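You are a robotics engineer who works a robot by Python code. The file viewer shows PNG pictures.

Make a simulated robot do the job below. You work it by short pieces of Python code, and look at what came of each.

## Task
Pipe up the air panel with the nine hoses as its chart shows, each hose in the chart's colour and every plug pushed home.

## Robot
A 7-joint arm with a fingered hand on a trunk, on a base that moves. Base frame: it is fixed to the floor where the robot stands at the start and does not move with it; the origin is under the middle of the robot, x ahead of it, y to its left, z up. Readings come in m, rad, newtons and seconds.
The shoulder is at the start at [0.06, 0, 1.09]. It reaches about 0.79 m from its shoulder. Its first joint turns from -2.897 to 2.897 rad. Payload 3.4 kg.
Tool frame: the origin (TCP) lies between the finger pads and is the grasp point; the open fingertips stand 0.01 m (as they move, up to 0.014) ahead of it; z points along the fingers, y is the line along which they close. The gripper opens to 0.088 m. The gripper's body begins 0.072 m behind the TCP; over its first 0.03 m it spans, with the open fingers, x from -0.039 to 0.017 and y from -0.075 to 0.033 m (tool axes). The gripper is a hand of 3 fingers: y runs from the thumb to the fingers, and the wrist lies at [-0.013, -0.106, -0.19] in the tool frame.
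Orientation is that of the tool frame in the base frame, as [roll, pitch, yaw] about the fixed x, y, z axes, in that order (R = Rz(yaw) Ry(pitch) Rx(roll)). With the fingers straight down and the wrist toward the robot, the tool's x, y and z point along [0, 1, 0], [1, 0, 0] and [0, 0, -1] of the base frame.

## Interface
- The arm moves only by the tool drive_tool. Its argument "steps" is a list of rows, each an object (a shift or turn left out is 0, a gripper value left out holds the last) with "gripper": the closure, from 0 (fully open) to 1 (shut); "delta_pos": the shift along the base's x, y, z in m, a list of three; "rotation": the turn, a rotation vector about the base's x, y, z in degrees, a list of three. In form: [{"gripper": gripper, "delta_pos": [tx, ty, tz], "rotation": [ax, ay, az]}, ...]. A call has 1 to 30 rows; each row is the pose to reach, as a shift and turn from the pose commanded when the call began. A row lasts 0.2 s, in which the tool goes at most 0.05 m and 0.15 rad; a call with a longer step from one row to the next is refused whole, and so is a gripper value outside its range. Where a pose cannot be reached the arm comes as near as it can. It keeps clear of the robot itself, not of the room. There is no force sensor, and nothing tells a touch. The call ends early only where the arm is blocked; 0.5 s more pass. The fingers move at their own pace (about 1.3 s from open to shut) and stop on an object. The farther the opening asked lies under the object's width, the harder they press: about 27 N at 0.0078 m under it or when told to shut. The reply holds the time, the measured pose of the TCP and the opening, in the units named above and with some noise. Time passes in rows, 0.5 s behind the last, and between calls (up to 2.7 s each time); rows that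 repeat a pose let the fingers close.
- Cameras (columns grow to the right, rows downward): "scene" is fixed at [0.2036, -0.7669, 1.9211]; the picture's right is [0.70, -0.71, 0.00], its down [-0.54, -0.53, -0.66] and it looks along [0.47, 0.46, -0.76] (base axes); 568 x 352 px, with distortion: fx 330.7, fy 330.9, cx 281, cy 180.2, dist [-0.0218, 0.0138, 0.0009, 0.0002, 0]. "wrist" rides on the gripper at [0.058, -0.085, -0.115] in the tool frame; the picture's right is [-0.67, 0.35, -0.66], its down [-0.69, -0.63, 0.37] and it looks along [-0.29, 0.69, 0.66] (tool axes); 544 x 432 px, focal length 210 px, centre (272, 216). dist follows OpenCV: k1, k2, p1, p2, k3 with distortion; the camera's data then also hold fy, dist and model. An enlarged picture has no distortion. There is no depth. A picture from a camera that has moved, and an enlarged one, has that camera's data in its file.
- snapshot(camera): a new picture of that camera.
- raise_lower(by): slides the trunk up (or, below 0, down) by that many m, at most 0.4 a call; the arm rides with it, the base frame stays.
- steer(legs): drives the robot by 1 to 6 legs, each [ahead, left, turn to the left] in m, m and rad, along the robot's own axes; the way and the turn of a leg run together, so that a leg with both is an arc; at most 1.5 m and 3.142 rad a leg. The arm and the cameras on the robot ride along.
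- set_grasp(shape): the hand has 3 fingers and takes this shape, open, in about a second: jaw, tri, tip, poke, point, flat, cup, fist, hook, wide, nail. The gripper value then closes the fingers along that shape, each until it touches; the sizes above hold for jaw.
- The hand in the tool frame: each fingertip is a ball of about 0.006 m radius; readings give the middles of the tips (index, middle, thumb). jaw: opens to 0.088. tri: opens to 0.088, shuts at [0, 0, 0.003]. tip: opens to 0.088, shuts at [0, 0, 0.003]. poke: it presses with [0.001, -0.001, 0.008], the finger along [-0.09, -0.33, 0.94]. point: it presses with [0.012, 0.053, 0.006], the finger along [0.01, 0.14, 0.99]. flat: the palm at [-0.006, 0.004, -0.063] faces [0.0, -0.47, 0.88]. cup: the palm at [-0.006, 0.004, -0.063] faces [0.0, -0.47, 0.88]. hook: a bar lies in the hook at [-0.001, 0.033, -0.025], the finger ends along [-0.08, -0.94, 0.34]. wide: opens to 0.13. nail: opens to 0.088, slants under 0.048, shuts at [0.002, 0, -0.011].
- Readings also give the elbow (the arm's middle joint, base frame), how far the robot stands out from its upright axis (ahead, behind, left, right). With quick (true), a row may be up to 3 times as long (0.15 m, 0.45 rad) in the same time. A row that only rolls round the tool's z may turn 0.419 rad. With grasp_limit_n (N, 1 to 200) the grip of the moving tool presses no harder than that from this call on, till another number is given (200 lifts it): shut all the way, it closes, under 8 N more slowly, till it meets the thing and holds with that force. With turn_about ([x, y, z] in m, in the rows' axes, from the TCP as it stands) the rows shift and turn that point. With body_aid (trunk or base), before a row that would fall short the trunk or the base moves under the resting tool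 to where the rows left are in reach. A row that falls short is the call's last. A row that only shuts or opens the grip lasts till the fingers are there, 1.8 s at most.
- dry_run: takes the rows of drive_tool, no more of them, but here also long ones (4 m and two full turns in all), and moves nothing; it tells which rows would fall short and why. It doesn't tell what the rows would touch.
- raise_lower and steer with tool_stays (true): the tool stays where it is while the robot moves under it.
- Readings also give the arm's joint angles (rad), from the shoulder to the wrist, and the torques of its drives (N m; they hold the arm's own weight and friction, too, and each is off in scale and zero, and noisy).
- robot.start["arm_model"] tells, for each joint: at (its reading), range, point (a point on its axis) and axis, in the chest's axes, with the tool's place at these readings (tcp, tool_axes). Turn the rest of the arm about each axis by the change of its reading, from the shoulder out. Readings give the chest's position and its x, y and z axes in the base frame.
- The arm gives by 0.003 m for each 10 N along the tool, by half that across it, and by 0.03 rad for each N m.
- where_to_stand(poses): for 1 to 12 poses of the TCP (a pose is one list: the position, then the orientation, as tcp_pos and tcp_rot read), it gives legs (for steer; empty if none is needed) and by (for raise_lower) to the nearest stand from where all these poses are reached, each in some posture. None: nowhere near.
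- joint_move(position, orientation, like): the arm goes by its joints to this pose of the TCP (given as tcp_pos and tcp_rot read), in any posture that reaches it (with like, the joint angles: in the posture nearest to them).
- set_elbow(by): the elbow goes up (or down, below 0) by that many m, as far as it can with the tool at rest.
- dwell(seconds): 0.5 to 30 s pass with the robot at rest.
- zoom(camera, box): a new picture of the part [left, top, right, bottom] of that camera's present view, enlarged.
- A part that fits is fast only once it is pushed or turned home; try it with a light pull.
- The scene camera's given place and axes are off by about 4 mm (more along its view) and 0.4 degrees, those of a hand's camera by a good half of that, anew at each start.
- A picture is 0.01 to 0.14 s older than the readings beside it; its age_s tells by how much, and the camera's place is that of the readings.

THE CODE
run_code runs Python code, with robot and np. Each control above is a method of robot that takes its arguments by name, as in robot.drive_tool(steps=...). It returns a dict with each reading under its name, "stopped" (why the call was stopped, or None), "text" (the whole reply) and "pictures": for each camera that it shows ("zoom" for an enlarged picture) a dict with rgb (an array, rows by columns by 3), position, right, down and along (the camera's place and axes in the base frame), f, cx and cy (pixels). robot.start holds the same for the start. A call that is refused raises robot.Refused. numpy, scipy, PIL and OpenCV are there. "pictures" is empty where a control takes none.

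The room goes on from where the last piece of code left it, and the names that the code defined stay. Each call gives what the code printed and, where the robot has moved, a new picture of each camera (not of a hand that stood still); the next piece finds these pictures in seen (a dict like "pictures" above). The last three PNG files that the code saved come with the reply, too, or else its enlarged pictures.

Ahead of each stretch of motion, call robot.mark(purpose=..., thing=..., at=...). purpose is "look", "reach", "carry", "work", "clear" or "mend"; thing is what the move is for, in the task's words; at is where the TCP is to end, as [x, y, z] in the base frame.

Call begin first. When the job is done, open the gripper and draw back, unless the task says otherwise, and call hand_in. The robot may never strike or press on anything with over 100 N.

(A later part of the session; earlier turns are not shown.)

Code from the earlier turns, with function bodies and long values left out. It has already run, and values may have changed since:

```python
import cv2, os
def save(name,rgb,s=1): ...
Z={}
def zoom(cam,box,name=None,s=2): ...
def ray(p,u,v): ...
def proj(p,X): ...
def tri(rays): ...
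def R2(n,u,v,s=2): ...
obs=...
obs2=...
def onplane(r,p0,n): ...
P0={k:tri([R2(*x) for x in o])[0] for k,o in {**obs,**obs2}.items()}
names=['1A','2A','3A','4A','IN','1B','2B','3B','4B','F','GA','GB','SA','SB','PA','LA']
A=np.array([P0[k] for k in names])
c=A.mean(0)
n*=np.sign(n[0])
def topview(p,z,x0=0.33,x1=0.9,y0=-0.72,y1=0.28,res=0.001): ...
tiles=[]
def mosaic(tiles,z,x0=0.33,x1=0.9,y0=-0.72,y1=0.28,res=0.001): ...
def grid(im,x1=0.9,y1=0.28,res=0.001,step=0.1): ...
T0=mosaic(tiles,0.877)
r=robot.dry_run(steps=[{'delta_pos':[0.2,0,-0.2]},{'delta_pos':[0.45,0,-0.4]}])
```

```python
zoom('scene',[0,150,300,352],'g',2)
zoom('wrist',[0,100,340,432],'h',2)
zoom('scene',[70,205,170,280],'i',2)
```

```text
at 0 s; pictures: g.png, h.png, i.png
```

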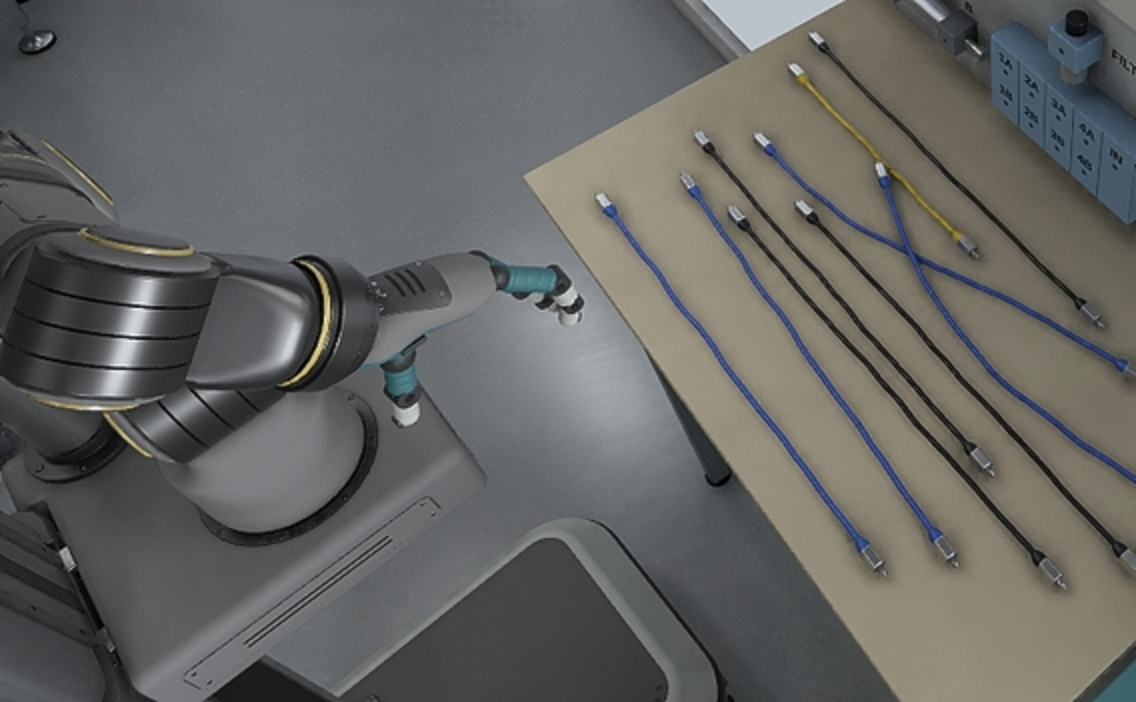

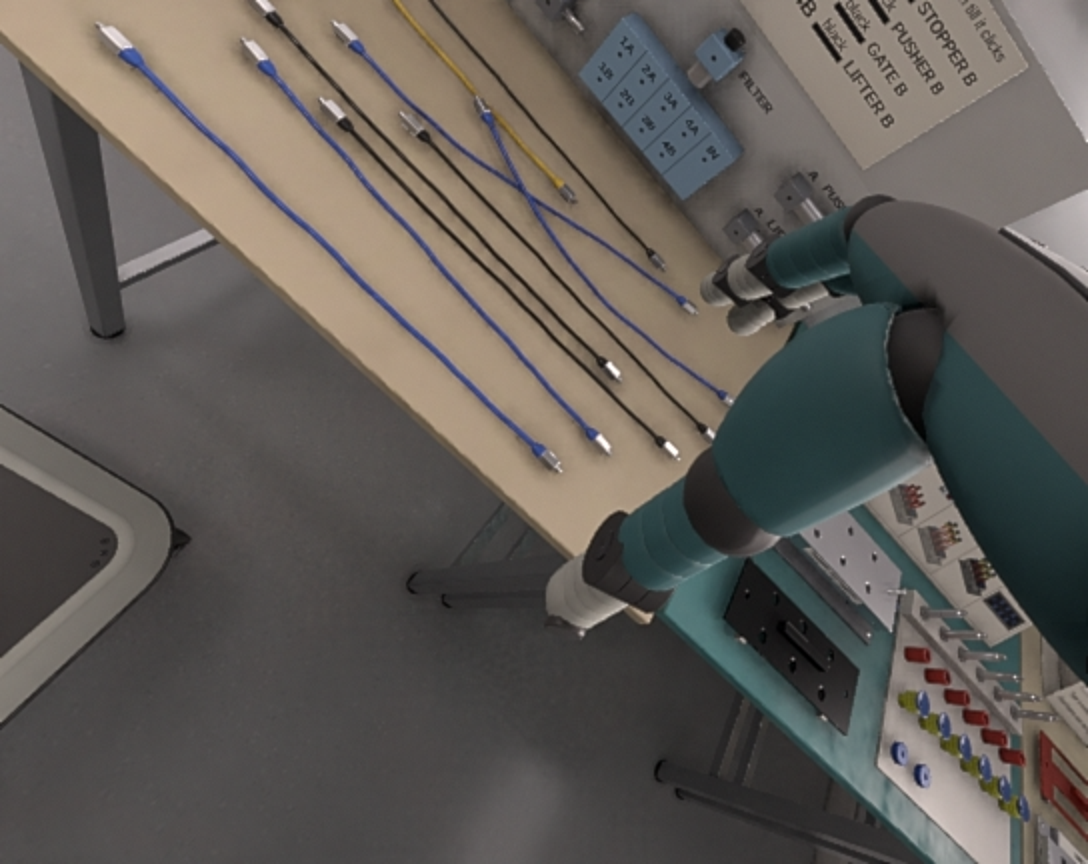

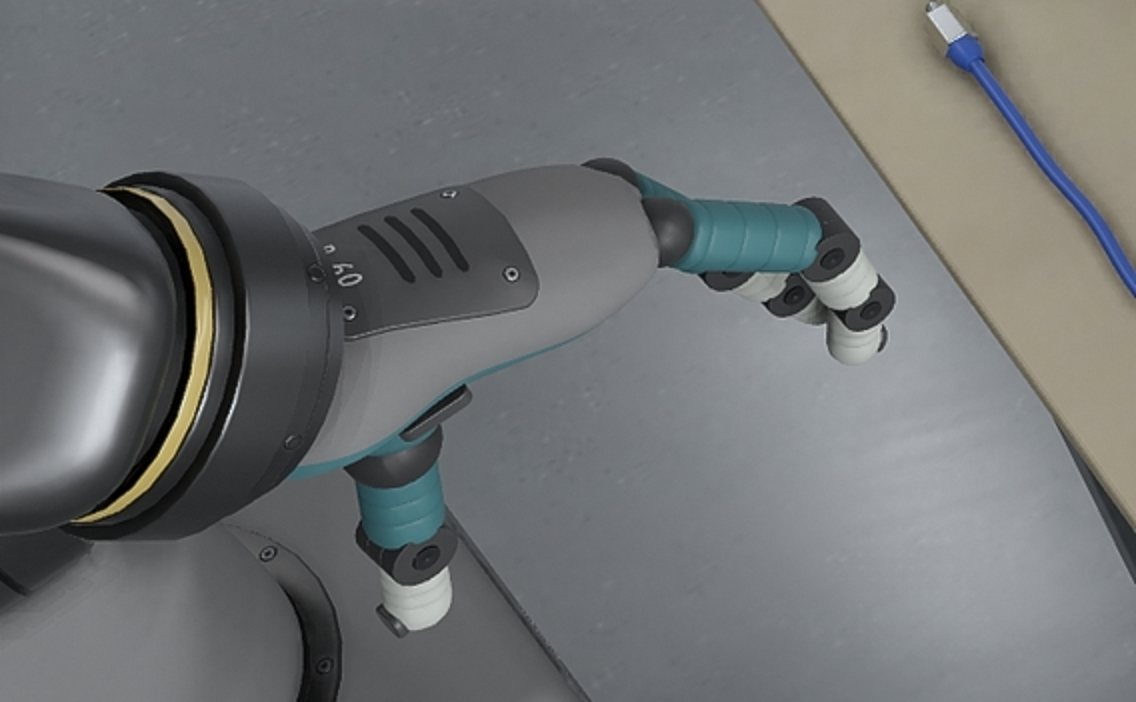

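```python
from scipy.spatial.transform import Rotation as Rot
from scipy.optimize import least_squares
AM=robot.start['arm_model']
q0=np.array(AM['at']);QR=np.array(AM['range']);JP=np.array(AM['point']);JA=np.array(AM['axis']);JA/=np.linalg.norm(JA,axis=1)[:,None]
Rt0=Rot.from_matrix(np.array(AM['tool_axes']).T).as_matrix();pt0=np.array(AM['tcp'])
def rod(a,t):
    K=np.array([[0,-a[2],a[1]],[a[2],0,-a[0]],[-a[1],a[0],0]]);return np.eye(3)+np.sin(t)*K+(1-np.cos(t))*K@K
def fk(q,full=False):
    R=np.eye(3);t=np.zeros(3);ps=[];ax=[]
    for i in range(7):
        ps.append(R@JP[i]+t);ax.append(R@JA[i])
        Ri=rod(JA[i],q[i]-q0[i]);t=R@(JP[i]-Ri@JP[i])+t;R=R@Ri
    p=R@pt0+t;Rr=R@Rt0
    return (p,Rr,np.array(ps),np.array(ax)) if full else (p,Rr)
def ik(p,R,qi,it=60,center=0.05):
    q=np.array(qi,float);mid=QR.mean(1);half=(QR[:,1]-QR[:,0])/2
    for k in range(it):
        pp,RR,ps,ax=fk(q,True)
        e=np.r_[p-pp,0.25*Rot.from_matrix(R@RR.T).as_rotvec()]
        J=np.vstack([np.cross(ax,pp-ps).T,0.25*ax.T])
        Ji=J.T@np.linalg.inv(J@J.T+1e-4*np.eye(6))
        u=(q-mid)/half
        dq=Ji@e
        if k<it-8: dq+=(np.eye(7)-Ji@J)@(-center*u**3*3)
        m=np.abs(dq).max()
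        if m>0.3:dq*=0.3/m
        q=np.clip(q+dq,QR[:,0]+0.01,QR[:,1]-0.01)
    pp,RR=fk(q)
    return q,np.linalg.norm(p-pp)+0.25*np.linalg.norm(Rot.from_matrix(R@RR.T).as_rotvec())
def graspR(yaw,th,flip=False,roll=0,pitch=0):
    # plug axis d at heading yaw (deg); fingers th deg below the plug axis
    t=np.radians(th);z=np.array([np.cos(t),0,-np.sin(t)]);x=np.array([np.sin(t),0,np.cos(t)])
    if flip:x=-x
    R=np.stack([x,np.cross(z,x),z],1)
    return Rot.from_euler('xyz',[roll,pitch,yaw],degrees=True).as_matrix()@R
print('platform corner',onplane(R2('g',485,485),[0,0,0.93],np.array([0,0,1.])))
print('leg L',tri([R2('g',716,480),R2('h',108,332)]),'leg R',onplane(R2('h',412,582),[0,0,0],np.array([0,0,1.])))
print('base corner',tri([R2('g',575,520),R2('h',165,520)]))
PORT={k:P0[k] for k in names+['PB','LB']}
def margin(q): return np.min(np.minimum(q-QR[:,0],QR[:,1]-q))
qs=np.array([0.3,0.6,0,1.2,0,0.8,0])
for base in [(0.08,-0.2),(0.12,-0.2)]:
  ch=np.array([base[0],base[1],1.0888])
  print('base',base)
  for flip in (False,True):
    for k in ['SA','GA','1B','F','LB','PB']:
        R=graspR(-4.4,58,flip);p=PORT[k]-np.array([0.012,0,0])-ch
        best=None
        for s in range(6):
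            qi=qs+np.array([0,0,0,0,0,0,(-1.5 if not flip else 1.5)*(1 if s%2 else -1)])+np.random.randn(7)*0.3*(s>1)
            q,e=ik(p,R,qi)
            sc=e*100-margin(q)
            if best is None or sc<best[0]:best=(sc,q,e)
        print(flip,k,np.round(best[1],2),round(best[2],4))
```

```text
platform corner [ 0.161  -0.1361  0.93  ]
leg L (array([0.4057, 0.1547, 0.0544]), [np.float64(0.005263327950358786), np.float64(0.005263327950358806)]) leg R [ 0.3567 -0.5668  0.    ]
base corner (array([ 0.1871, -0.2067,  0.8991]), [np.float64(0.013644163000999793), np.float64(0.013644163000999814)])
base (0.08, -0.2)
False SA [-0.79  1.53 -1.47  0.34  0.61  1.43  2.31] 0.1176
False GA [-0.69  1.14 -0.35  0.5  -0.44  1.39  2.39] 0.1391
False 1B [-0.53  1.43 -1.05  0.5   0.23  1.17  2.15] 0.0
False F [-0.4   1.11 -0.98  0.55  0.14  1.23  1.87] 0.0
False LB [ 0.2   1.39 -1.    0.53  0.54  0.72  1.43] 0.0
False PB [ 0.28  1.24 -0.84  0.37  0.36  0.92  1.41] 0.0084
True SA [-0.3   1.41  0.16  0.2   0.37  0.85 -1.58] 0.026
True GA [-0.17  1.22  0.75  0.34 -0.3   0.92 -1.39] 0.0427
True 1B [ 0.32  1.18  0.59  0.78  0.23  0.81 -2.01] 0.0
True F [ 0.29  1.1   0.23  0.34  0.52  1.31 -1.94] 0.0151
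True LB [ 0.78  1.36  0.38  0.34  0.38  1.38 -2.43] 0.1299
True PB [ 0.77  1.31  0.68  0.19  0.09  1.51 -2.26] 0.1411
base (0.12, -0.2)
False SA [-0.63  1.46  0.13  0.15  2.21 -1.57 -0.66] 0.0836
False GA [-0.81  1.32 -1.2   0.34  0.34  1.56  2.24] 0.0959
False 1B [-0.77  1.24 -0.99  1.02  0.11  0.95  2.17] 0.0
False F [-0.64  0.91 -1.    1.04  0.02  1.03  1.89] 0.0
False LB [ 0.17  1.08 -0.59  1.01 -0.02  0.46  1.55] 0.0
False PB [ 0.09  1.03 -0.9   0.88  0.41  0.71  1.26] 0.0
True SA [-0.14  1.17  0.5   0.7   0.05  0.63 -1.53] 0.0
True GA [-0.3   1.21  0.19  0.24  0.28  1.   -1.45] 0.0015
True 1B [-0.15  0.94 -0.42  1.17 -1.8  -0.97  0.65] 0.0
True F [ 0.46  0.84  0.44  0.82  0.44  1.14 -2.02] 0.0
True LB [ 0.84  1.5   1.12  0.18 -0.31  1.49 -2.37] 0.0902
True PB [ 0.87  1.32  1.12  0.23 -0.27  1.49 -2.26] 0.1045
at 0 s; pictures: none, as the robot has not moved
```

```python
def plane_of(n,a,b):
    o,d1=R2(n,*a);_,d2=R2(n,*b);nn=np.cross(d1,d2);nn/=np.linalg.norm(nn);return o,nn
def line2(p1,p2,y):
    A=np.array([p1[1],p2[1],[0,1,0]]);b=np.array([p1[0]@p1[1],p2[0]@p2[1],y]);return np.linalg.solve(A,b)
a=plane_of('g',(618,535),(720,675));b=plane_of('h',(0,406),(150,500))
print('base front',line2(a,b,0.1),line2(a,b,-0.1))
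a=plane_of('g',(525,178),(897,699));b=plane_of('h',(0,22),(560,538))
print('table edge',line2(a,b,0.1),line2(a,b,-0.3))
zoom('scene',[60,230,160,310],'j',2)
zoom('scene',[0,240,200,352],'k',2)
print(robot.where_to_stand(poses=[list(PORT[k]-np.array([0.012,0,0]))+list(Rot.from_matrix(graspR(-4.4,62,f)).as_euler('xyz')) for k,f in [('SB',False),('GB',False),('1B',True),('3B',True)]]))
```

```text
base front [0.2312 0.1    0.2499] [ 0.2257 -0.1     0.2895]
table edge [0.3607 0.1    0.8955] [ 0.3265 -0.3     0.892 ]
{'stopped': None, 'text': 'legs: [[0.375, -0.15, 0.0]]\nby: -0.2', 'legs': [[0.375, -0.15, 0.0]], 'by': -0.2, 'pictures': {}}
at 0 s; pictures: scene, wrist, j.png, k.png
```

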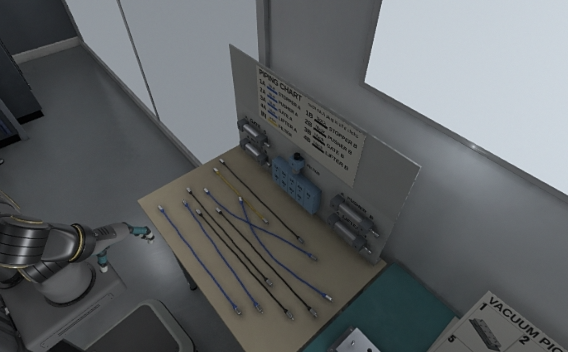

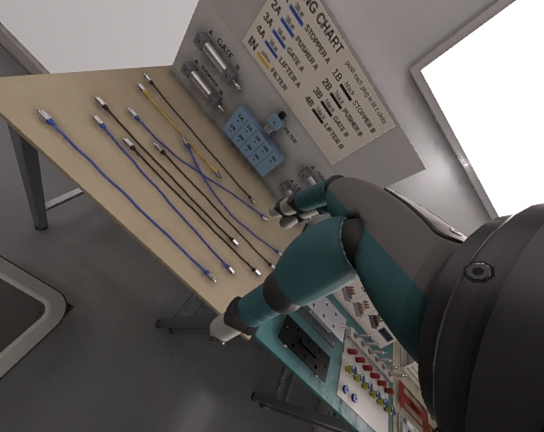

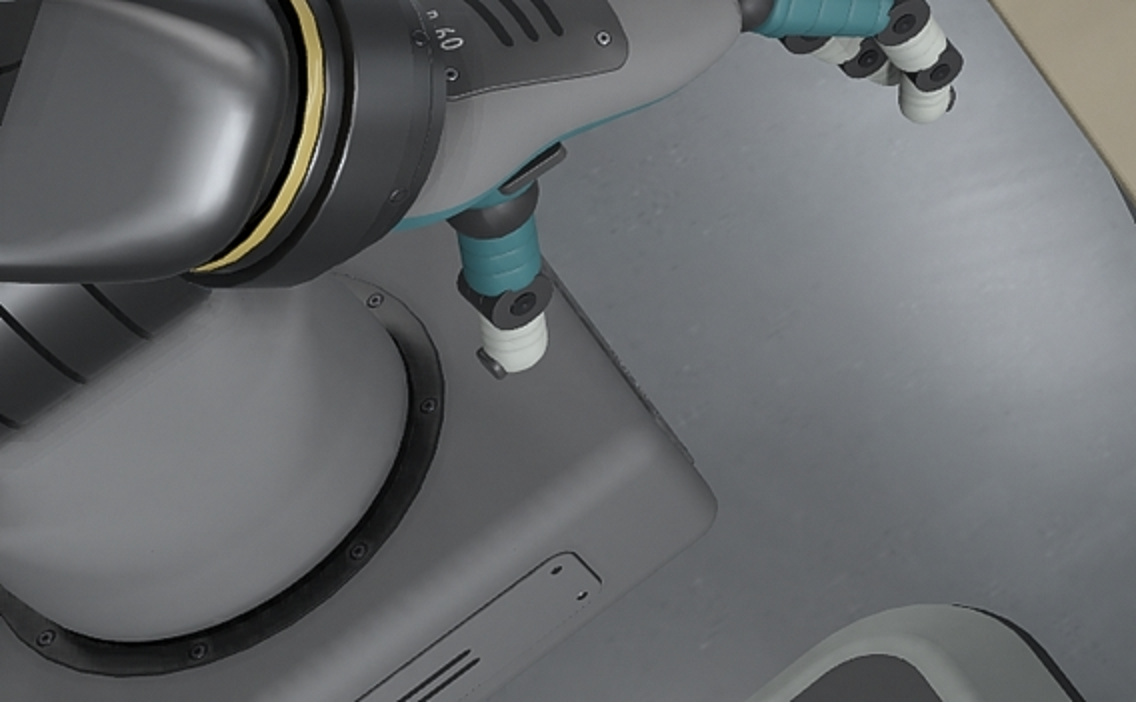

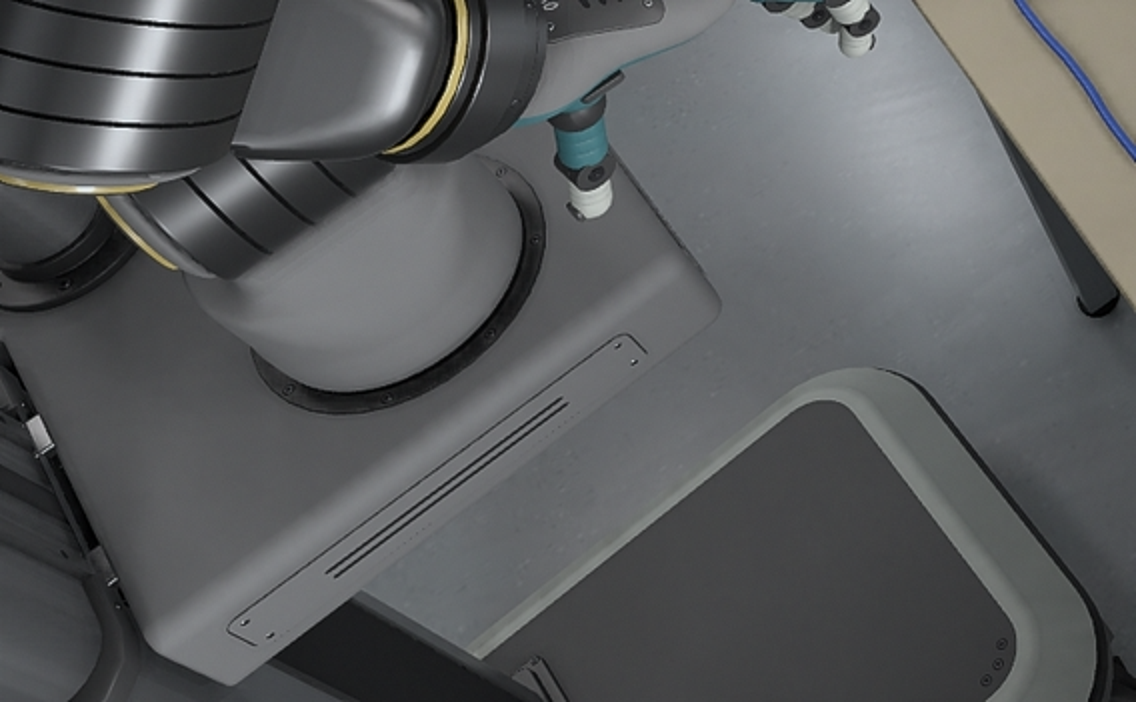

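```python
lib=r'''
import numpy as np, cv2
from PIL import Image
from scipy.spatial.transform import Rotation as Rot
from scipy.optimize import least_squares
from scipy import ndimage as ndi
CAMSZ={'scene':(568,352),'wrist':(544,432)}
def projd(p,X):
    d=np.asarray(X,float)-p['position'];z=d@p['along'];x=(d@p['right'])/z;y=(d@p['down'])/z
    if 'dist' in p:
        k1,k2,p1,p2,k3=p['dist'];r2=x*x+y*y;s=1+k1*r2+k2*r2*r2
        x,y=x*s+2*p1*x*y+p2*(r2+2*x*x),y*s+p1*(r2+2*y*y)+2*p2*x*y
    return np.stack([p['cx']+p['f']*x,p['cy']+p.get('fy',p['f'])*y],-1)
def Rcam(p):
    return Rot.from_matrix(np.stack([p['right'],p['down'],p['along']],1)).as_matrix()
def withpose(p,R,t):
    q=dict(p);q['position']=np.array(t);q['right'],q['down'],q['along']=R[:,0].copy(),R[:,1].copy(),R[:,2].copy();return q
def corr(p,e):
    # e: rotation (camera axes) and shift (camera axes)
    R=Rcam(p);return withpose(p,R@Rot.from_rotvec(e[:3]).as_matrix(),p['position']+R@e[3:])
def rectify(p,c,a,b,half,res):
    s=np.arange(-half,half+res/2,res);A,B=np.meshgrid(s,s)
    uv=projd(p,c+A[...,None]*a+B[...,None]*b).astype(np.float32)
    return cv2.remap(np.ascontiguousarray(p['rgb']),uv[...,0],uv[...,1],cv2.INTER_CUBIC,borderMode=cv2.BORDER_REPLICATE)
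'''
open('lib.py','w').write(lib);exec(lib)
FULL={c:robot.start['pictures'][c] for c in('scene','wrist')}
def zoomat(cam,X,k=6,full=None):
    p=full or FULL[cam];u,v=projd(p,X);W,H=CAMSZ[cam];w,h=W/k,H/k
    l=min(max(u-w/2,0),W-w);t=min(max(v-h/2,0),H-h)
    return robot.zoom(camera=cam,box=[int(round(l)),int(round(t)),int(round(l))+int(np.ceil(w)),int(round(t))+int(np.ceil(h))])['pictures']['zoom']
PN=['1A','2A','3A','4A','IN','1B','2B','3B','4B','F','GA','GB','SA','SB','PA','PB','LA','LB']
yawP=np.radians(-4.42);nP=np.array([np.cos(yawP),np.sin(yawP),0]);uP=np.array([-np.sin(yawP),np.cos(yawP),0]);ez=np.array([0,0,1.])
ZS={k:zoomat('scene',PORT[k]) for k in PN};ZW={k:zoomat('wrist',PORT[k]) for k in PN if k not in('PB','LB')}
rows=[]
for D in (ZS,ZW):
    pt=[rectify(D[k],PORT[k],-uP,-ez,0.008,0.0001) if k in D else np.zeros((161,161,3),np.uint8) for k in PN]
    rows+= [np.hstack(pt[:9]),np.hstack(pt[9:])]
save('ports.png',np.clip(np.vstack(rows)*1.6,0,255))
```

```text
at 0 s; pictures: ports.png
```

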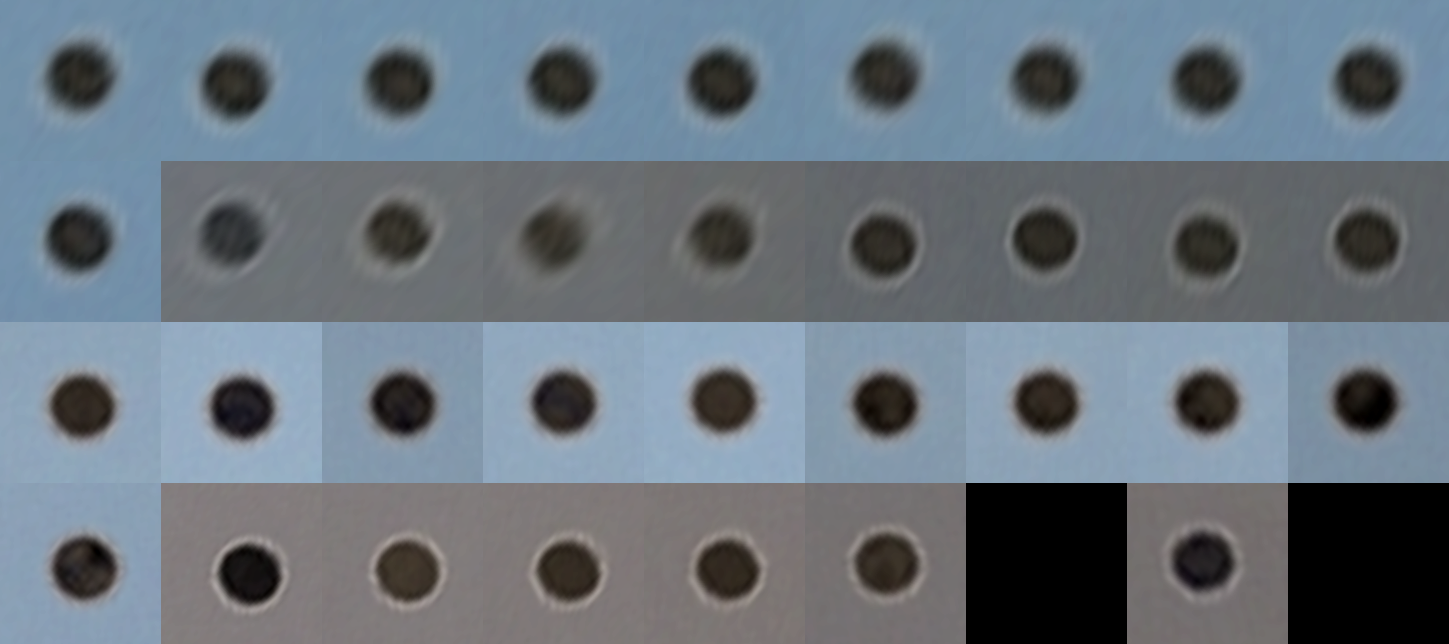

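```python
lib2=r'''
def fixc(p):
    if not p.get('fixed'):
        p=dict(p);p['cx']-=0.5;p['cy']-=0.5;p['fixed']=True
    return p
def zoomat(cam,X,k=6,e=None):
    p=FULL[cam]
    u,v=projd(corr(p,CE[cam]),X);W,H=CAMSZ[cam];w,h=W/k,H/k
    l=min(max(u-w/2,0),W-np.ceil(w));t=min(max(v-h/2,0),H-np.ceil(h))
    return fixc(robot.zoom(camera=cam,box=[int(round(l)),int(round(t)),int(round(l))+int(np.ceil(w)),int(round(t))+int(np.ceil(h))])['pictures']['zoom'])
def find_port(p,X,search=0.004,rad=0.0032):
    # returns pixel, score, patch ; p is the (corrected) camera
    res=0.0001;half=search+0.006
    im=rectify(p,X,-uP,-ez,half,res);g=im.astype(np.float32).mean(2)
    s=np.arange(-50,51)*res;rr=np.hypot(*np.meshgrid(s,s))
    T=(1/(1+np.exp(-(rr-rad)/0.00025))).astype(np.float32)
    M=cv2.matchTemplate(g,T,cv2.TM_CCOEFF_NORMED)
    j,i=np.unravel_index(M.argmax(),M.shape);sc=M[j,i];di=dj=0
    if 0<i<M.shape[1]-1 and 0<j<M.shape[0]-1:
        di=0.5*(M[j,i-1]-M[j,i+1])/(M[j,i-1]-2*M[j,i]+M[j,i+1]);dj=0.5*(M[j-1,i]-M[j+1,i])/(M[j-1,i]-2*M[j,i]+M[j+1,i])
    else: sc=0
    a=(i+di+50)*res-half;b=(j+dj+50)*res-half
    Y=X-a*uP-b*ez
    return projd(p,Y),float(sc),im[j:j+101,i:i+101],(a,b)
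def nopix(p): return {k:v for k,v in p.items() if k!='rgb'}
COL={'1A':0,'1B':0,'2A':1,'2B':1,'3A':2,'3B':2,'F':2,'4A':3,'4B':3,'IN':4}
def panel(x):
    # x: x0,y0,yaw,s,zA,zB,zF,zlo,zhi,uGA,uGB,uPA,uPB
    u=np.array([-np.sin(x[2]),np.cos(x[2]),0]);o=np.array([x[0],x[1],0]);P={}
    for k,c in COL.items(): P[k]=o+u*(2-c)*x[3]+ez*(x[6] if k=='F' else x[5] if k[1]=='B' else x[4])
    for k,uu,z in [('GA',9,8),('GB',10,8),('SA',9,7),('SB',10,7),('PA',11,8),('PB',12,8),('LA',11,7),('LB',12,7)]: P[k]=o+u*x[uu]+ez*x[z]
    return P
def bundle(verbose=True):
    global PX,PORT,uP,nP,yawP,VE
    vs=sorted({o['view'] for o in OBS if o['cam']=='wrist'})
    def unpack(x): return x[:13],x[13:19],x[19:25],{v:x[25+6*i:31+6*i] for i,v in enumerate(vs)}
    def f(x,ret=False):
        px,es,ew,ve=unpack(x);P=panel(px);r=[];cache={}
        for o in OBS:
            key=(o['cam'],o['view'] if o['cam']=='wrist' else 0)
            if key not in cache: cache[key]=corr(o['p'],es if o['cam']=='scene' else ew+ve[o['view']])
            c=cache[key];d=P[o['k']]-c['position'];z=d@c['along']
            m=(o['uv']-[o['p']['cx'],o['p']['cy']])/o['p']['f']
            r.append((np.array([d@c['right'],d@c['down']])-m*z)/(0.00008+0.00012*z))
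        if ret:return np.array(r)
        pr=[es/np.array([.004,.004,.004,.0025,.0025,.004]),ew/np.array([.0025]*3+[.0015]*3)]+[ve[v]/VSIG for v in vs]
        return np.concatenate(r+pr)
    x0=np.concatenate([PX,CE['scene'],CE['wrist']]+[VE.get(v,np.zeros(6)) for v in vs])
    s=least_squares(f,x0,loss='soft_l1',f_scale=2,x_scale=0.001)
    PX,CE['scene'],CE['wrist'],VE=unpack(s.x);PORT=panel(PX);yawP=PX[2]
    nP=np.array([np.cos(yawP),np.sin(yawP),0]);uP=np.array([-np.sin(yawP),np.cos(yawP),0])
    if verbose:
        C=np.sqrt(np.diag(np.linalg.inv(s.jac.T@s.jac)))
        print('rms',np.sqrt((f(s.x,True)**2).mean()).round(2),'panel',PX,'sd',(C[:13]*1000).round(1));print('scene',CE['scene']*1000,'wrist',CE['wrist']*1000)
        for v in vs[-4:]:print(' view',v,(VE[v]*1000).round(1))
'''
open('lib2.py','w').write(lib2);exec(lib2)
FULL={c:fixc(p) for c,p in FULL.items()}
CE={'scene':np.zeros(6),'wrist':np.zeros(6)};VE={};VSIG=np.array([.002]*3+[.0007]*3);OBS=[]
for cam,D in(('scene',ZS),('wrist',ZW)):
    for k,p in D.items():
        p=fixc(p);uv,sc,_,_=find_port(p,PORT[k]);OBS.append(dict(cam=cam,view=0,k=k,p=nopix(p),uv=uv));print(k,round(sc,2),end='; ')
PX=np.array([0.7965,-0.238,yawP,0.0435,0.986,0.935,1.089,0.95,1.054,0.316,0.198,-0.198,-0.318])
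bundle()
for k in PN:print(k,PORT[k])
def cc(p,cam,view=None): return corr(p,CE[cam]+(VE.get(view,0) if cam=='wrist' else 0))
def R3(n,u,v):
    cam='wrist' if n[0]=='w' else 'scene'
    return ray(cc(fixc(Z[n]),cam,0),(u+0.5)/2-0.5,(v+0.5)/2-0.5)
for k,o in {**obs,**obs2}.items():
    if k[0] in 'tr': X,e=tri([R3(*x) for x in o]);print(k,X,np.round(e[0],4))
```

```text
1A 0.99; 2A 0.99; 3A 0.99; 4A 0.99; IN 0.99; 1B 0.99; 2B 0.99; 3B 0.99; 4B 0.99; F 0.99; GA 0.97; GB 0.96; SA 0.97; SB 0.97; PA 0.96; PB 0.96; LA 0.96; LB 0.96; 1A 1.0; 2A 1.0; 3A 0.99; 4A 1.0; IN 1.0; 1B 0.99; 2B 0.99; 3B 0.99; 4B 0.99; F 0.99; GA 0.93; GB 0.92; SA 0.93; SB 0.93; PA 0.94; LA 0.94; rms 0.2 panel [ 0.806  -0.2383 -0.0855  0.0442  0.9799  0.9276  1.0843  0.9427  1.0482  0.3216  0.201  -0.2009 -0.3216] sd [3.7 2.3 2.6 0.2 3.6 3.9 3.1 3.8 3.3 1.8 1.1 1.1 1.8]
scene [ 0.8368  5.0415 -1.4502  0.2303  0.1942  0.3692] wrist [-0.0971  0.3724 -1.2815 -0.0084 -0.0526 -0.1077]
 view 0 [-0.1  0.2 -0.8 -0.  -0.  -0. ]
1A [ 0.8136 -0.1502  0.9799]
2A [ 0.8098 -0.1942  0.9799]
3A [ 0.806  -0.2383  0.9799]
4A [ 0.8022 -0.2823  0.9799]
IN [ 0.7985 -0.3264  0.9799]
1B [ 0.8136 -0.1502  0.9276]
2B [ 0.8098 -0.1942  0.9276]
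3B [ 0.806  -0.2383  0.9276]
4B [ 0.8022 -0.2823  0.9276]
F [ 0.806  -0.2383  1.0843]
GA [0.8335 0.0821 1.0482]
GB [ 0.8232 -0.038   1.0482]
SA [0.8335 0.0821 0.9427]
SB [ 0.8232 -0.038   0.9427]
PA [ 0.7889 -0.4384  1.0482]
PB [ 0.7786 -0.5587  1.0482]
LA [ 0.7889 -0.4384  0.9427]
LB [ 0.7786 -0.5587  0.9427]
t1 [0.7587 0.1544 0.8642] 0.0
t2 [0.7049 0.1301 0.8643] 0.0002
t3 [0.557  0.1221 0.8643] 0.0001
t4 [0.6057 0.0688 0.864 ] 0.0
t5 [0.5106 0.0804 0.8638] 0.0
r1 [ 0.3753 -0.433   0.8646] 0.0
r2 [ 0.426  -0.4739  0.8645] 0.0001
r3 [ 0.4807 -0.5565  0.8649] 0.0002
r4 [ 0.5092 -0.4363  0.8649] 0.0001
r5 [ 0.7038 -0.4033  0.8653] 0.0001
r6 [ 0.6887 -0.4812  0.8641] 0.0001
at 0 s; pictures: none, as the robot has not moved
```

```python
ZT=0.857
print('platform',onplane(R3('k',718,305),[0,0,0.88],ez),onplane(R3('k',615,160),[0,0,0.92],ez))
E1=onplane(R3('g',527,178),[0,0,ZT],ez);E2=onplane(R3('g',897,699),[0,0,ZT],ez);print('edge',E1,E2)
print('legs',onplane(R3('g',716,480),[0,0,0.01],ez),onplane(R3('h',108,332),[0,0,0.01],ez),onplane(R3('h',412,582),[0,0,0.01],ez))
def chestT(b,z=1.0888): return Rot.from_euler('z',b[2]).as_matrix(),np.array([b[0],b[1],z])
def solve(p,R,b,z=1.0888,qi=None,n=4):
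    Rb,tb=chestT(b,z);pl=Rb.T@(p-tb);Rl=Rb.T@R;best=None
    for s in range(n):
        q1=np.array([0,0.8,0,1.2,0,0.9,[1.5,-1.5,0,0][s%4]]) if qi is None else qi
        q,e=ik(pl,Rl,q1+np.random.randn(7)*0.2*(s>3));sc=e*100-margin(q)
        if best is None or sc<best[0]:best=(sc,q,e)
    return best[1],best[2]
b=(0.165,-0.145,yawP);yd=np.degrees(yawP)
for th in (55,65):
  for k,f,ro in [('SB',0,0),('GB',0,0),('SA',0,30),('GA',0,30),('1B',1,0),('3B',1,0),('LB',0,0),('PB',0,0),('F',0,0)]:
    q,e=solve(PORT[k]-0.012*nP,graspR(yd,th,f,ro),b,1.11);print(th,k,f,ro,q.round(2),round(e,4))
```

```text
platform [ 0.1673 -0.1044  0.88  ] [ 0.1701 -0.0065  0.92  ]
edge [0.3817 0.2077 0.857 ] [ 0.316  -0.5164  0.857 ]
legs [0.4154 0.164  0.01  ] [0.4242 0.162  0.01  ] [ 0.36  -0.574  0.01 ]
55 SB 0 0 [-1.05  1.34 -1.13  1.06  0.26  0.99  2.26] 0.0
55 GB 0 0 [-1.02  1.12 -1.09  1.    0.1   1.14  2.19] 0.0
55 SA 0 30 [-0.97  1.25 -0.95  0.89  0.52  0.95  2.35] 0.0
55 GA 0 30 [-0.89  1.08 -0.87  0.73  0.36  1.17  2.36] 0.0
55 1B 1 0 [ 0.77  1.17  1.05  1.42 -0.25  0.52 -1.93] 0.0
55 3B 1 0 [ 0.9   1.22  1.06  1.3  -0.2   0.7  -2.11] 0.0
55 LB 0 0 [ 0.2   1.08 -0.57  1.12  0.12  0.26  1.38] 0.0
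55 PB 0 0 [ 0.14  0.93 -0.71  1.06  0.32  0.49  1.18] 0.0
55 F 0 0 [-0.89  0.85 -1.17  1.44  0.08  0.74  1.85] 0.0
65 SB 0 0 [-0.82  1.25 -0.8   0.81 -0.02  1.2   2.24] 0.0
65 GB 0 0 [-0.79  1.13 -0.87  0.68  0.01  1.4   2.1 ] 0.0
65 SA 0 30 [-0.77  1.25 -0.71  0.63  0.38  1.14  2.27] 0.0
65 GA 0 30 [-0.6   1.25 -0.56  0.19  0.23  1.5   2.3 ] 0.0048
65 1B 1 0 [ 0.6   1.11  0.86  1.22 -0.03  0.74 -1.92] 0.0
65 3B 1 0 [ 0.71  1.17  0.85  1.08 -0.02  0.91 -2.06] 0.0
65 LB 0 0 [ 0.18  1.19 -0.7   0.9   0.25  0.55  1.27] 0.0
65 PB 0 0 [ 0.16  1.08 -0.86  0.78  0.41  0.79  1.14] 0.0
65 F 0 0 [-0.7   0.82 -0.97  1.23 -0.03  0.97  1.78] 0.0
at 0 s; pictures: none, as the robot has not moved
```

```python
LOG=[]
def note(r):
    global LAST
    LAST=r;LOG.append({k:v for k,v in r.items() if k not in('pictures','text')})
    for c,p in r.get('pictures',{}).items():
        if c in FULL: FULL[c]=fixc(p)
    return r
robot.mark(purpose='reach',thing='first black hose, left plug',at=[0.757,0.13,0.868])
r=note(robot.steer(legs=[[0.161,-0.138,-0.087]]))
print(r['text'])
```

```text
t: 1.9
tcp_pos: [0.352, -0.4718, 1.3035]
tcp_rot: [3.139, 0.0, 1.484]
opening: 0.0877
shape: jaw
fingertips: [[0.005, 0.0491, 0.0021], [-0.0088, 0.05, 0.0036], [0.0007, -0.05, 0.0006]]
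joint angles: [1.532, 0.058, 0.157, 1.138, 0.637, 1.758, -1.194]
joint torques: [0.15, -6.19, 0.25, -4.38, 0.43, -0.14, 0.03]
elbow: [0.2157, -0.2006, 1.3489]
trunk travel left (down, up): [-0.563, 0.027]
robot x, y, heading: [0.1552, -0.1448, -0.088]
stands out: [0.289, 0.265, 0.27, 0.366]
chest position: [0.154, -0.145, 1.0902]
chest axes: [[0.9962, -0.0871, 0.0006], [0.0871, 0.9962, 0.0001], [-0.0007, 0.0, 1.0]]
at 2 s; pictures: scene, wrist
```

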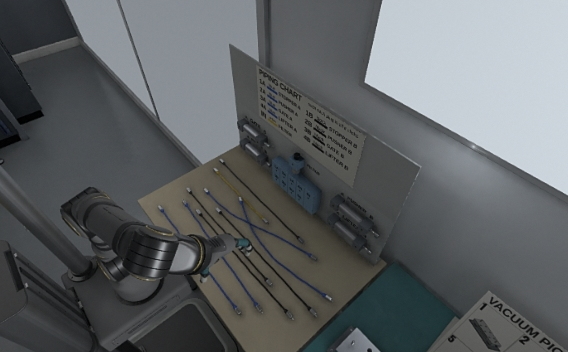

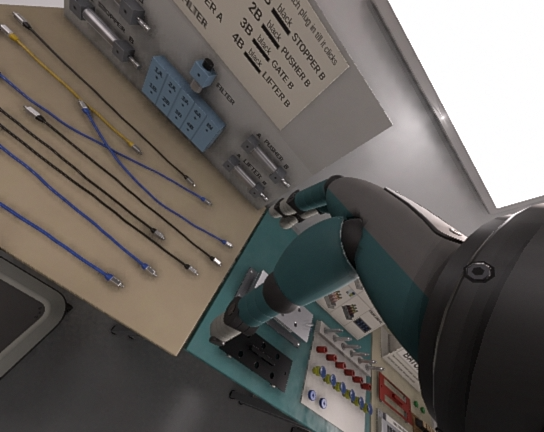

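```python
FULL={c:fixc(seen[c]) for c in('scene','wrist')}
VIEW=[0];VR={}
def toolpose(r): return np.array(r['tcp_pos']),Rot.from_euler('xyz',r['tcp_rot']).as_matrix()
def camintool(r,p):
    t,R=toolpose(r);return R.T@(p['position']-t),R.T@Rcam(p)
def addview(keys=None,minsc=0.85,search=0.005,show=False):
    VIEW[0]+=1;v=VIEW[0];VR[v]=(LOG[-1],nopix(FULL['wrist']));got=[];pat=[]
    c=cc(FULL['wrist'],'wrist')
    for k in keys or PN:
        d=PORT[k]-c['position']
        if d@c['along']<0.03 or d@nP/np.linalg.norm(d)<0.12: continue
        u,w=projd(c,PORT[k])
        if not(8<u<536 and 8<w<424): continue
        p=zoomat('wrist',PORT[k],6 if np.linalg.norm(d)>0.25 else 4)
        uv,sc,im,ab=find_port(cc(p,'wrist'),PORT[k],search)
        pat.append(im)
        if sc>minsc: OBS.append(dict(cam='wrist',view=v,k=k,p=nopix(p),uv=uv));got.append('%s(%.2f %.1f %.1f)'%(k,sc,ab[0]*1e3,ab[1]*1e3))
        else: got.append('-%s(%.2f)'%(k,sc))
    print('view',v,' '.join(got))
    if show and pat: save('pat.png',np.hstack(pat))
    return v
addview();bundle()
for r_,p in((robot.start,robot.start['pictures']['wrist']),(LAST,FULL['wrist'])):
    t,R=camintool(r_,p);print(t,R.T.ravel())
def topzoom(cam,X,half=0.04,res=0.0002,k=6,view=None):
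    p=cc(zoomat(cam,X,k),cam,view);return rectify(p,np.array(X),np.array([0,-1.,0]),np.array([-1.,0,0]),half,res),p
a,_=topzoom('scene',[0.757,0.13,0.8644]);b_,_=topzoom('scene',[0.705,-0.38,0.8644]);c_,_=topzoom('wrist',[0.377,-0.41,0.8644],view=1);d_,_=topzoom('wrist',[0.43,-0.45,0.8644],view=1)
save('x.png',np.hstack([a,b_,c_,d_]))
```

```text
view 1 1A(0.99 -0.3 0.6) 2A(0.99 -0.2 0.5) 3A(0.99 -0.2 0.4) 4A(1.00 -0.2 0.5) IN(1.00 -0.2 0.5) 1B(0.99 -0.3 0.7) 2B(0.99 -0.2 0.5) 3B(1.00 -0.2 0.5) 4B(1.00 -0.2 0.4) F(0.99 -0.4 0.4) GB(0.93 -0.4 0.6) SB(0.94 -0.2 0.6) PA(0.94 -0.2 0.4) PB(0.94 -0.2 0.3) LA(0.95 -0.1 0.4) LB(0.95 -0.1 0.3)
rms 0.2 panel [ 0.8052 -0.2381 -0.0853  0.0442  0.9801  0.9279  1.0845  0.943   1.0484  0.3212  0.2007 -0.2007 -0.3212] sd [3.1 2.1 2.3 0.2 3.  3.2 2.5 3.1 2.7 1.5 0.9 0.9 1.5]
scene [ 0.7467  4.8535 -1.4895 -0.1737  0.2493  1.1963] wrist [-0.0634 -0.0942 -1.2543  0.1818 -0.0743 -0.0561]
 view 0 [-0.2  0.3 -1.1 -0.1 -0.1 -0. ]
 view 1 [ 0.1 -0.4  0.2  0.2  0.   0. ]
[ 0.0591 -0.0866 -0.115 ] [-0.6708  0.3495 -0.6542 -0.6856 -0.6287  0.3671 -0.283   0.6947  0.6613]
[ 0.0599 -0.0857 -0.1145] [-0.67    0.349  -0.6552 -0.6855 -0.6296  0.3656 -0.2849  0.6941  0.6611]
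at 2 s; pictures: x.png
```

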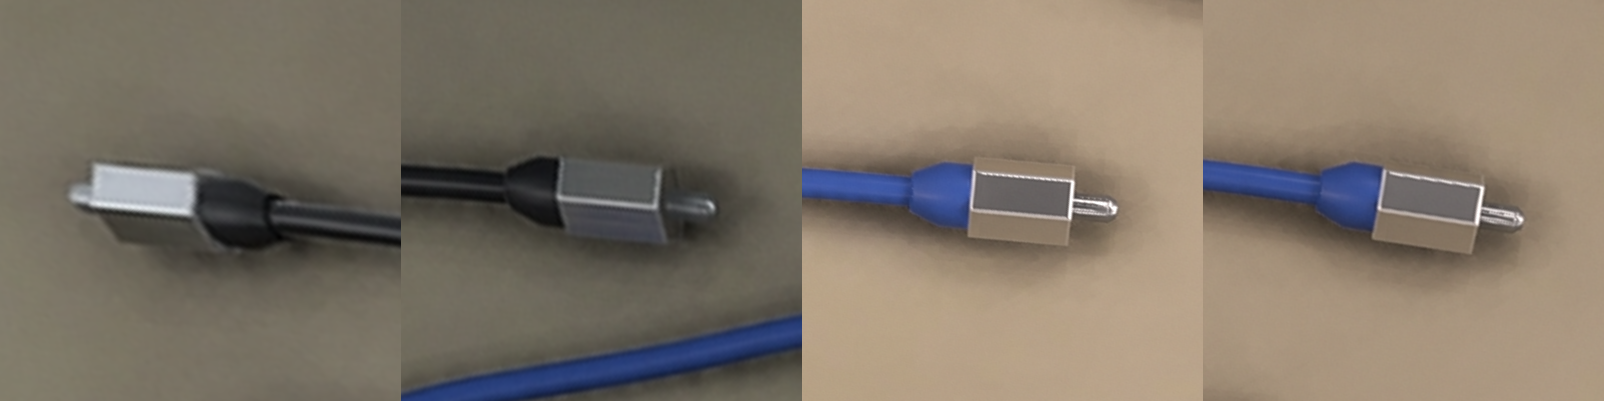

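```python
lib3=r'''
CT=[]
def note(r,pic=True):
    global LAST
    LAST=r;LOG.append({k:v for k,v in r.items() if k not in('pictures','text')})
    P=r.get('pictures',{})
    for c in ('scene','wrist'):
        if c in P: FULL[c]=fixc(P[c])
        elif pic: FULL[c]=fixc(robot.snapshot(camera=c)['pictures'][c])
    if pic: CT.append(camintool(r,FULL['wrist']))
    return r
def mount():
    return np.mean([c[0] for c in CT],0),Rot.from_matrix(np.array([c[1] for c in CT])).mean().as_matrix()
def tool(p=None):
    # tool pose from the hand camera's pose (less noisy)
    p=p or FULL['wrist'];t,R=mount();Rt=Rcam(p)@R.T
    return p['position']-Rt@t,Rt
def sync():
    global PC,RC
    PC,RC=tool()
def mkrows(way,smooth=2.0,p0=None,R0=None,g0=None):
    # way: list of dict(p,R,g,v,w); v in m a row, w in rad a row
    p=PC if p0 is None else p0;R=RC if R0 is None else R0;g=GC if g0 is None else g0
    ps,Rs=p,R;dt=0.05;P=[p];Q=[Rot.from_matrix(R).as_quat()];G=[g]
    for w in way:
        p1=np.array(w.get('p',p),float);R1=w.get('R',R);g1=w.get('g',g);rv=Rot.from_matrix(R1@R.T).as_rotvec()
        T=max(np.linalg.norm(p1-p)/w.get('v',0.042),np.linalg.norm(rv)/w.get('w',0.135),w.get('n',0.2));n=max(1,int(np.ceil(T/dt)))
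        for i in range(1,n+1):
            s=i/n;P.append(p+(p1-p)*s);q=(Rot.from_rotvec(rv*s)*Rot.from_matrix(R)).as_quat()
            Q.append(q if q@Q[-1]>0 else -q);G.append(g+(g1-g)*s)
        p,R,g=p1,R1,g1
    A=np.c_[np.array(P),np.array(Q),np.array(G)];m=max(1,int(smooth/dt))
    A=np.vstack([np.repeat(A[:1],m-1,0),A,np.repeat(A[-1:],m-1,0)])
    cs=np.vstack([np.zeros(8),np.cumsum(A,0)]);A=(cs[m:]-cs[:-m])/m
    n=int(np.ceil((len(A)-1)*dt));out=[]
    for i in range(1,n+1):
        a=A[int(round(i/n*(len(A)-1)))];out.append((a[:3],Rot.from_quat(a[3:7]).as_matrix(),float(np.clip(a[7],0,1))))
    out[-1]=(p,R,g)
    return out
def torows(seq):
    return [dict(gripper=round(g,4),delta_pos=[float(x) for x in p-PC],rotation=[float(x) for x in np.degrees(Rot.from_matrix(R@RC.T).as_rotvec())]) for p,R,g in seq]
def brief(r):
    print('t',r['t'],'stopped',r['stopped'],'tcp',r['tcp_pos'],'open',r['opening'],'tips',r['fingertips'],'\n q',r['joint angles'],'tau',r['joint torques'],'elbow',r['elbow'],'trunk',r['trunk travel left (down, up)'])
def run(seq,quiet=False,**kw):
    global PC,RC,GC
    while seq:
        part,seq=seq[:30],seq[30:]
        r=robot.drive_tool(steps=torows(part),**kw);PC,RC,GC=part[-1];note(r)
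        if r['stopped']: print(r['text']);raise RuntimeError('stopped')
    p,R=tool()
    if not quiet: brief(r)
    print(' off (mm, mrad)',((p-PC)*1e3).round(1),(Rot.from_matrix(R@RC.T).as_rotvec()*1e3).round(1))
    if 'short' in r['text']: print(r['text'])
    return r
def move(way,smooth=2.0,**kw): return run(mkrows(way,smooth),**kw)
def dry(way,smooth=2.0):
    s=mkrows(way,smooth);n=len(s)
    if n>30: s=[s[i] for i in np.linspace(0,n-1,30).round().astype(int)]
    print(n,'rows:',robot.dry_run(steps=torows(s))['text'])
def hd(yaw): return np.array([np.cos(np.radians(yaw)),np.sin(np.radians(yaw)),0])
'''
open('lib3.py','w').write(lib3);exec(lib3)
CT+= [camintool(robot.start,robot.start['pictures']['wrist']),camintool(LAST,FULL['wrist'])]
sync();GC=0.0
TH=62
face=np.array([0.7587,0.1544,0.8644])-0.010*hd(85)
Rg=graspR(85,TH);pg=face-0.0143*hd(85)+0.0075*ez
pre=pg-0.045*Rg[:,2]
way=[dict(p=[0.60,-0.10,1.10],R=graspR(85,75),g=0.4),dict(p=pre+[-0.01,-0.03,0.04],R=Rg,g=0.64),dict(p=pre,v=0.025)]
dry(way)
robot.mark(purpose='reach',thing='first black hose, left plug',at=[float(x) for x in pg])
r=move(way)
```

```text
23 rows: every row is in reach
fingertips at the last pose, as now bent (base frame): [[0.804, 0.111, 0.913], [0.804, 0.099, 0.905], [0.705, 0.114, 0.911]]
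t 7.9 stopped None tcp [0.7548, 0.1085, 0.9122] open 0.0331 tips [[0.0049, 0.0219, 0.003], [-0.0096, 0.0216, 0.0032], [-0.0003, -0.0237, 0.0019]] 
 q [2.037, -1.014, 2.217, 1.545, 1.801, 0.553, -0.571] tau [-0.09, 12.5, -4.55, -3.35, 0.39, -0.09, -0.03] elbow [0.3582, 0.0334, 1.2109] trunk [-0.563, 0.027]
 off (mm, mrad) [ 0.2 -1.  -0.3] [-2.7 -1.3  0.6]
at 8 s; pictures: scene, wrist
```

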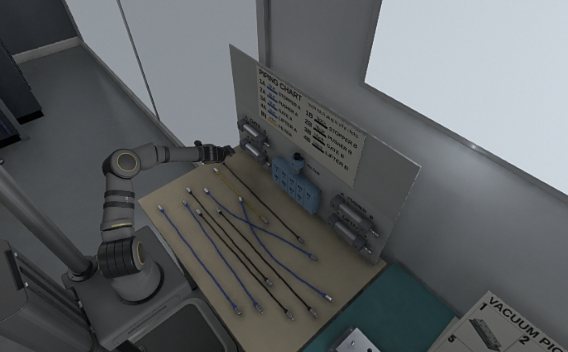

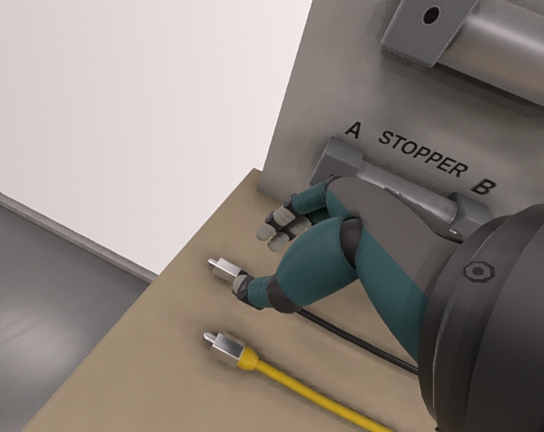

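```python
addview(show=False);bundle()
p=zoomat('wrist',[0.7045,0.108,0.8644],6);Z['wy']=p
p2=zoomat('wrist',[0.757,0.135,0.8644],5);Z['wk']=p2
save('x.png',np.hstack([p['rgb'],p2['rgb']]),1.5)
p3=zoomat('scene',tool()[0]+[-0.05,0,0.06],3.5);save('y.png',p3['rgb'],2)
print(projd(cc(p3,'scene'),FULL['wrist']['position'])*2)
```

```text
view 2 GA(0.94 3.9 -2.5) -SA(0.00) -SB(0.74)
rms 0.2 panel [ 0.8021 -0.2397 -0.0857  0.0439  0.9825  0.9306  1.0863  0.9456  1.0504  0.3194  0.1996 -0.1996 -0.3194] sd [2.  1.7 2.3 0.1 1.6 1.7 1.5 1.7 1.5 0.6 0.4 0.4 0.6]
scene [ 0.4667  5.0001 -1.0301 -1.1371  0.9502  3.9813] wrist [-0.4414  0.0906 -1.1005  0.5121  0.1939  0.2158]
 view 0 [-0.5  0.8 -0.8  0.1 -0.   0.2]
 view 1 [ 0.1 -0.5  0.3  0.2  0.2 -0.2]
 view 2 [ 0.1 -0.2 -0.2 -0.2 -0.1  0. ]
[489.6222 291.4356]
at 8 s; pictures: x.png, y.png
```

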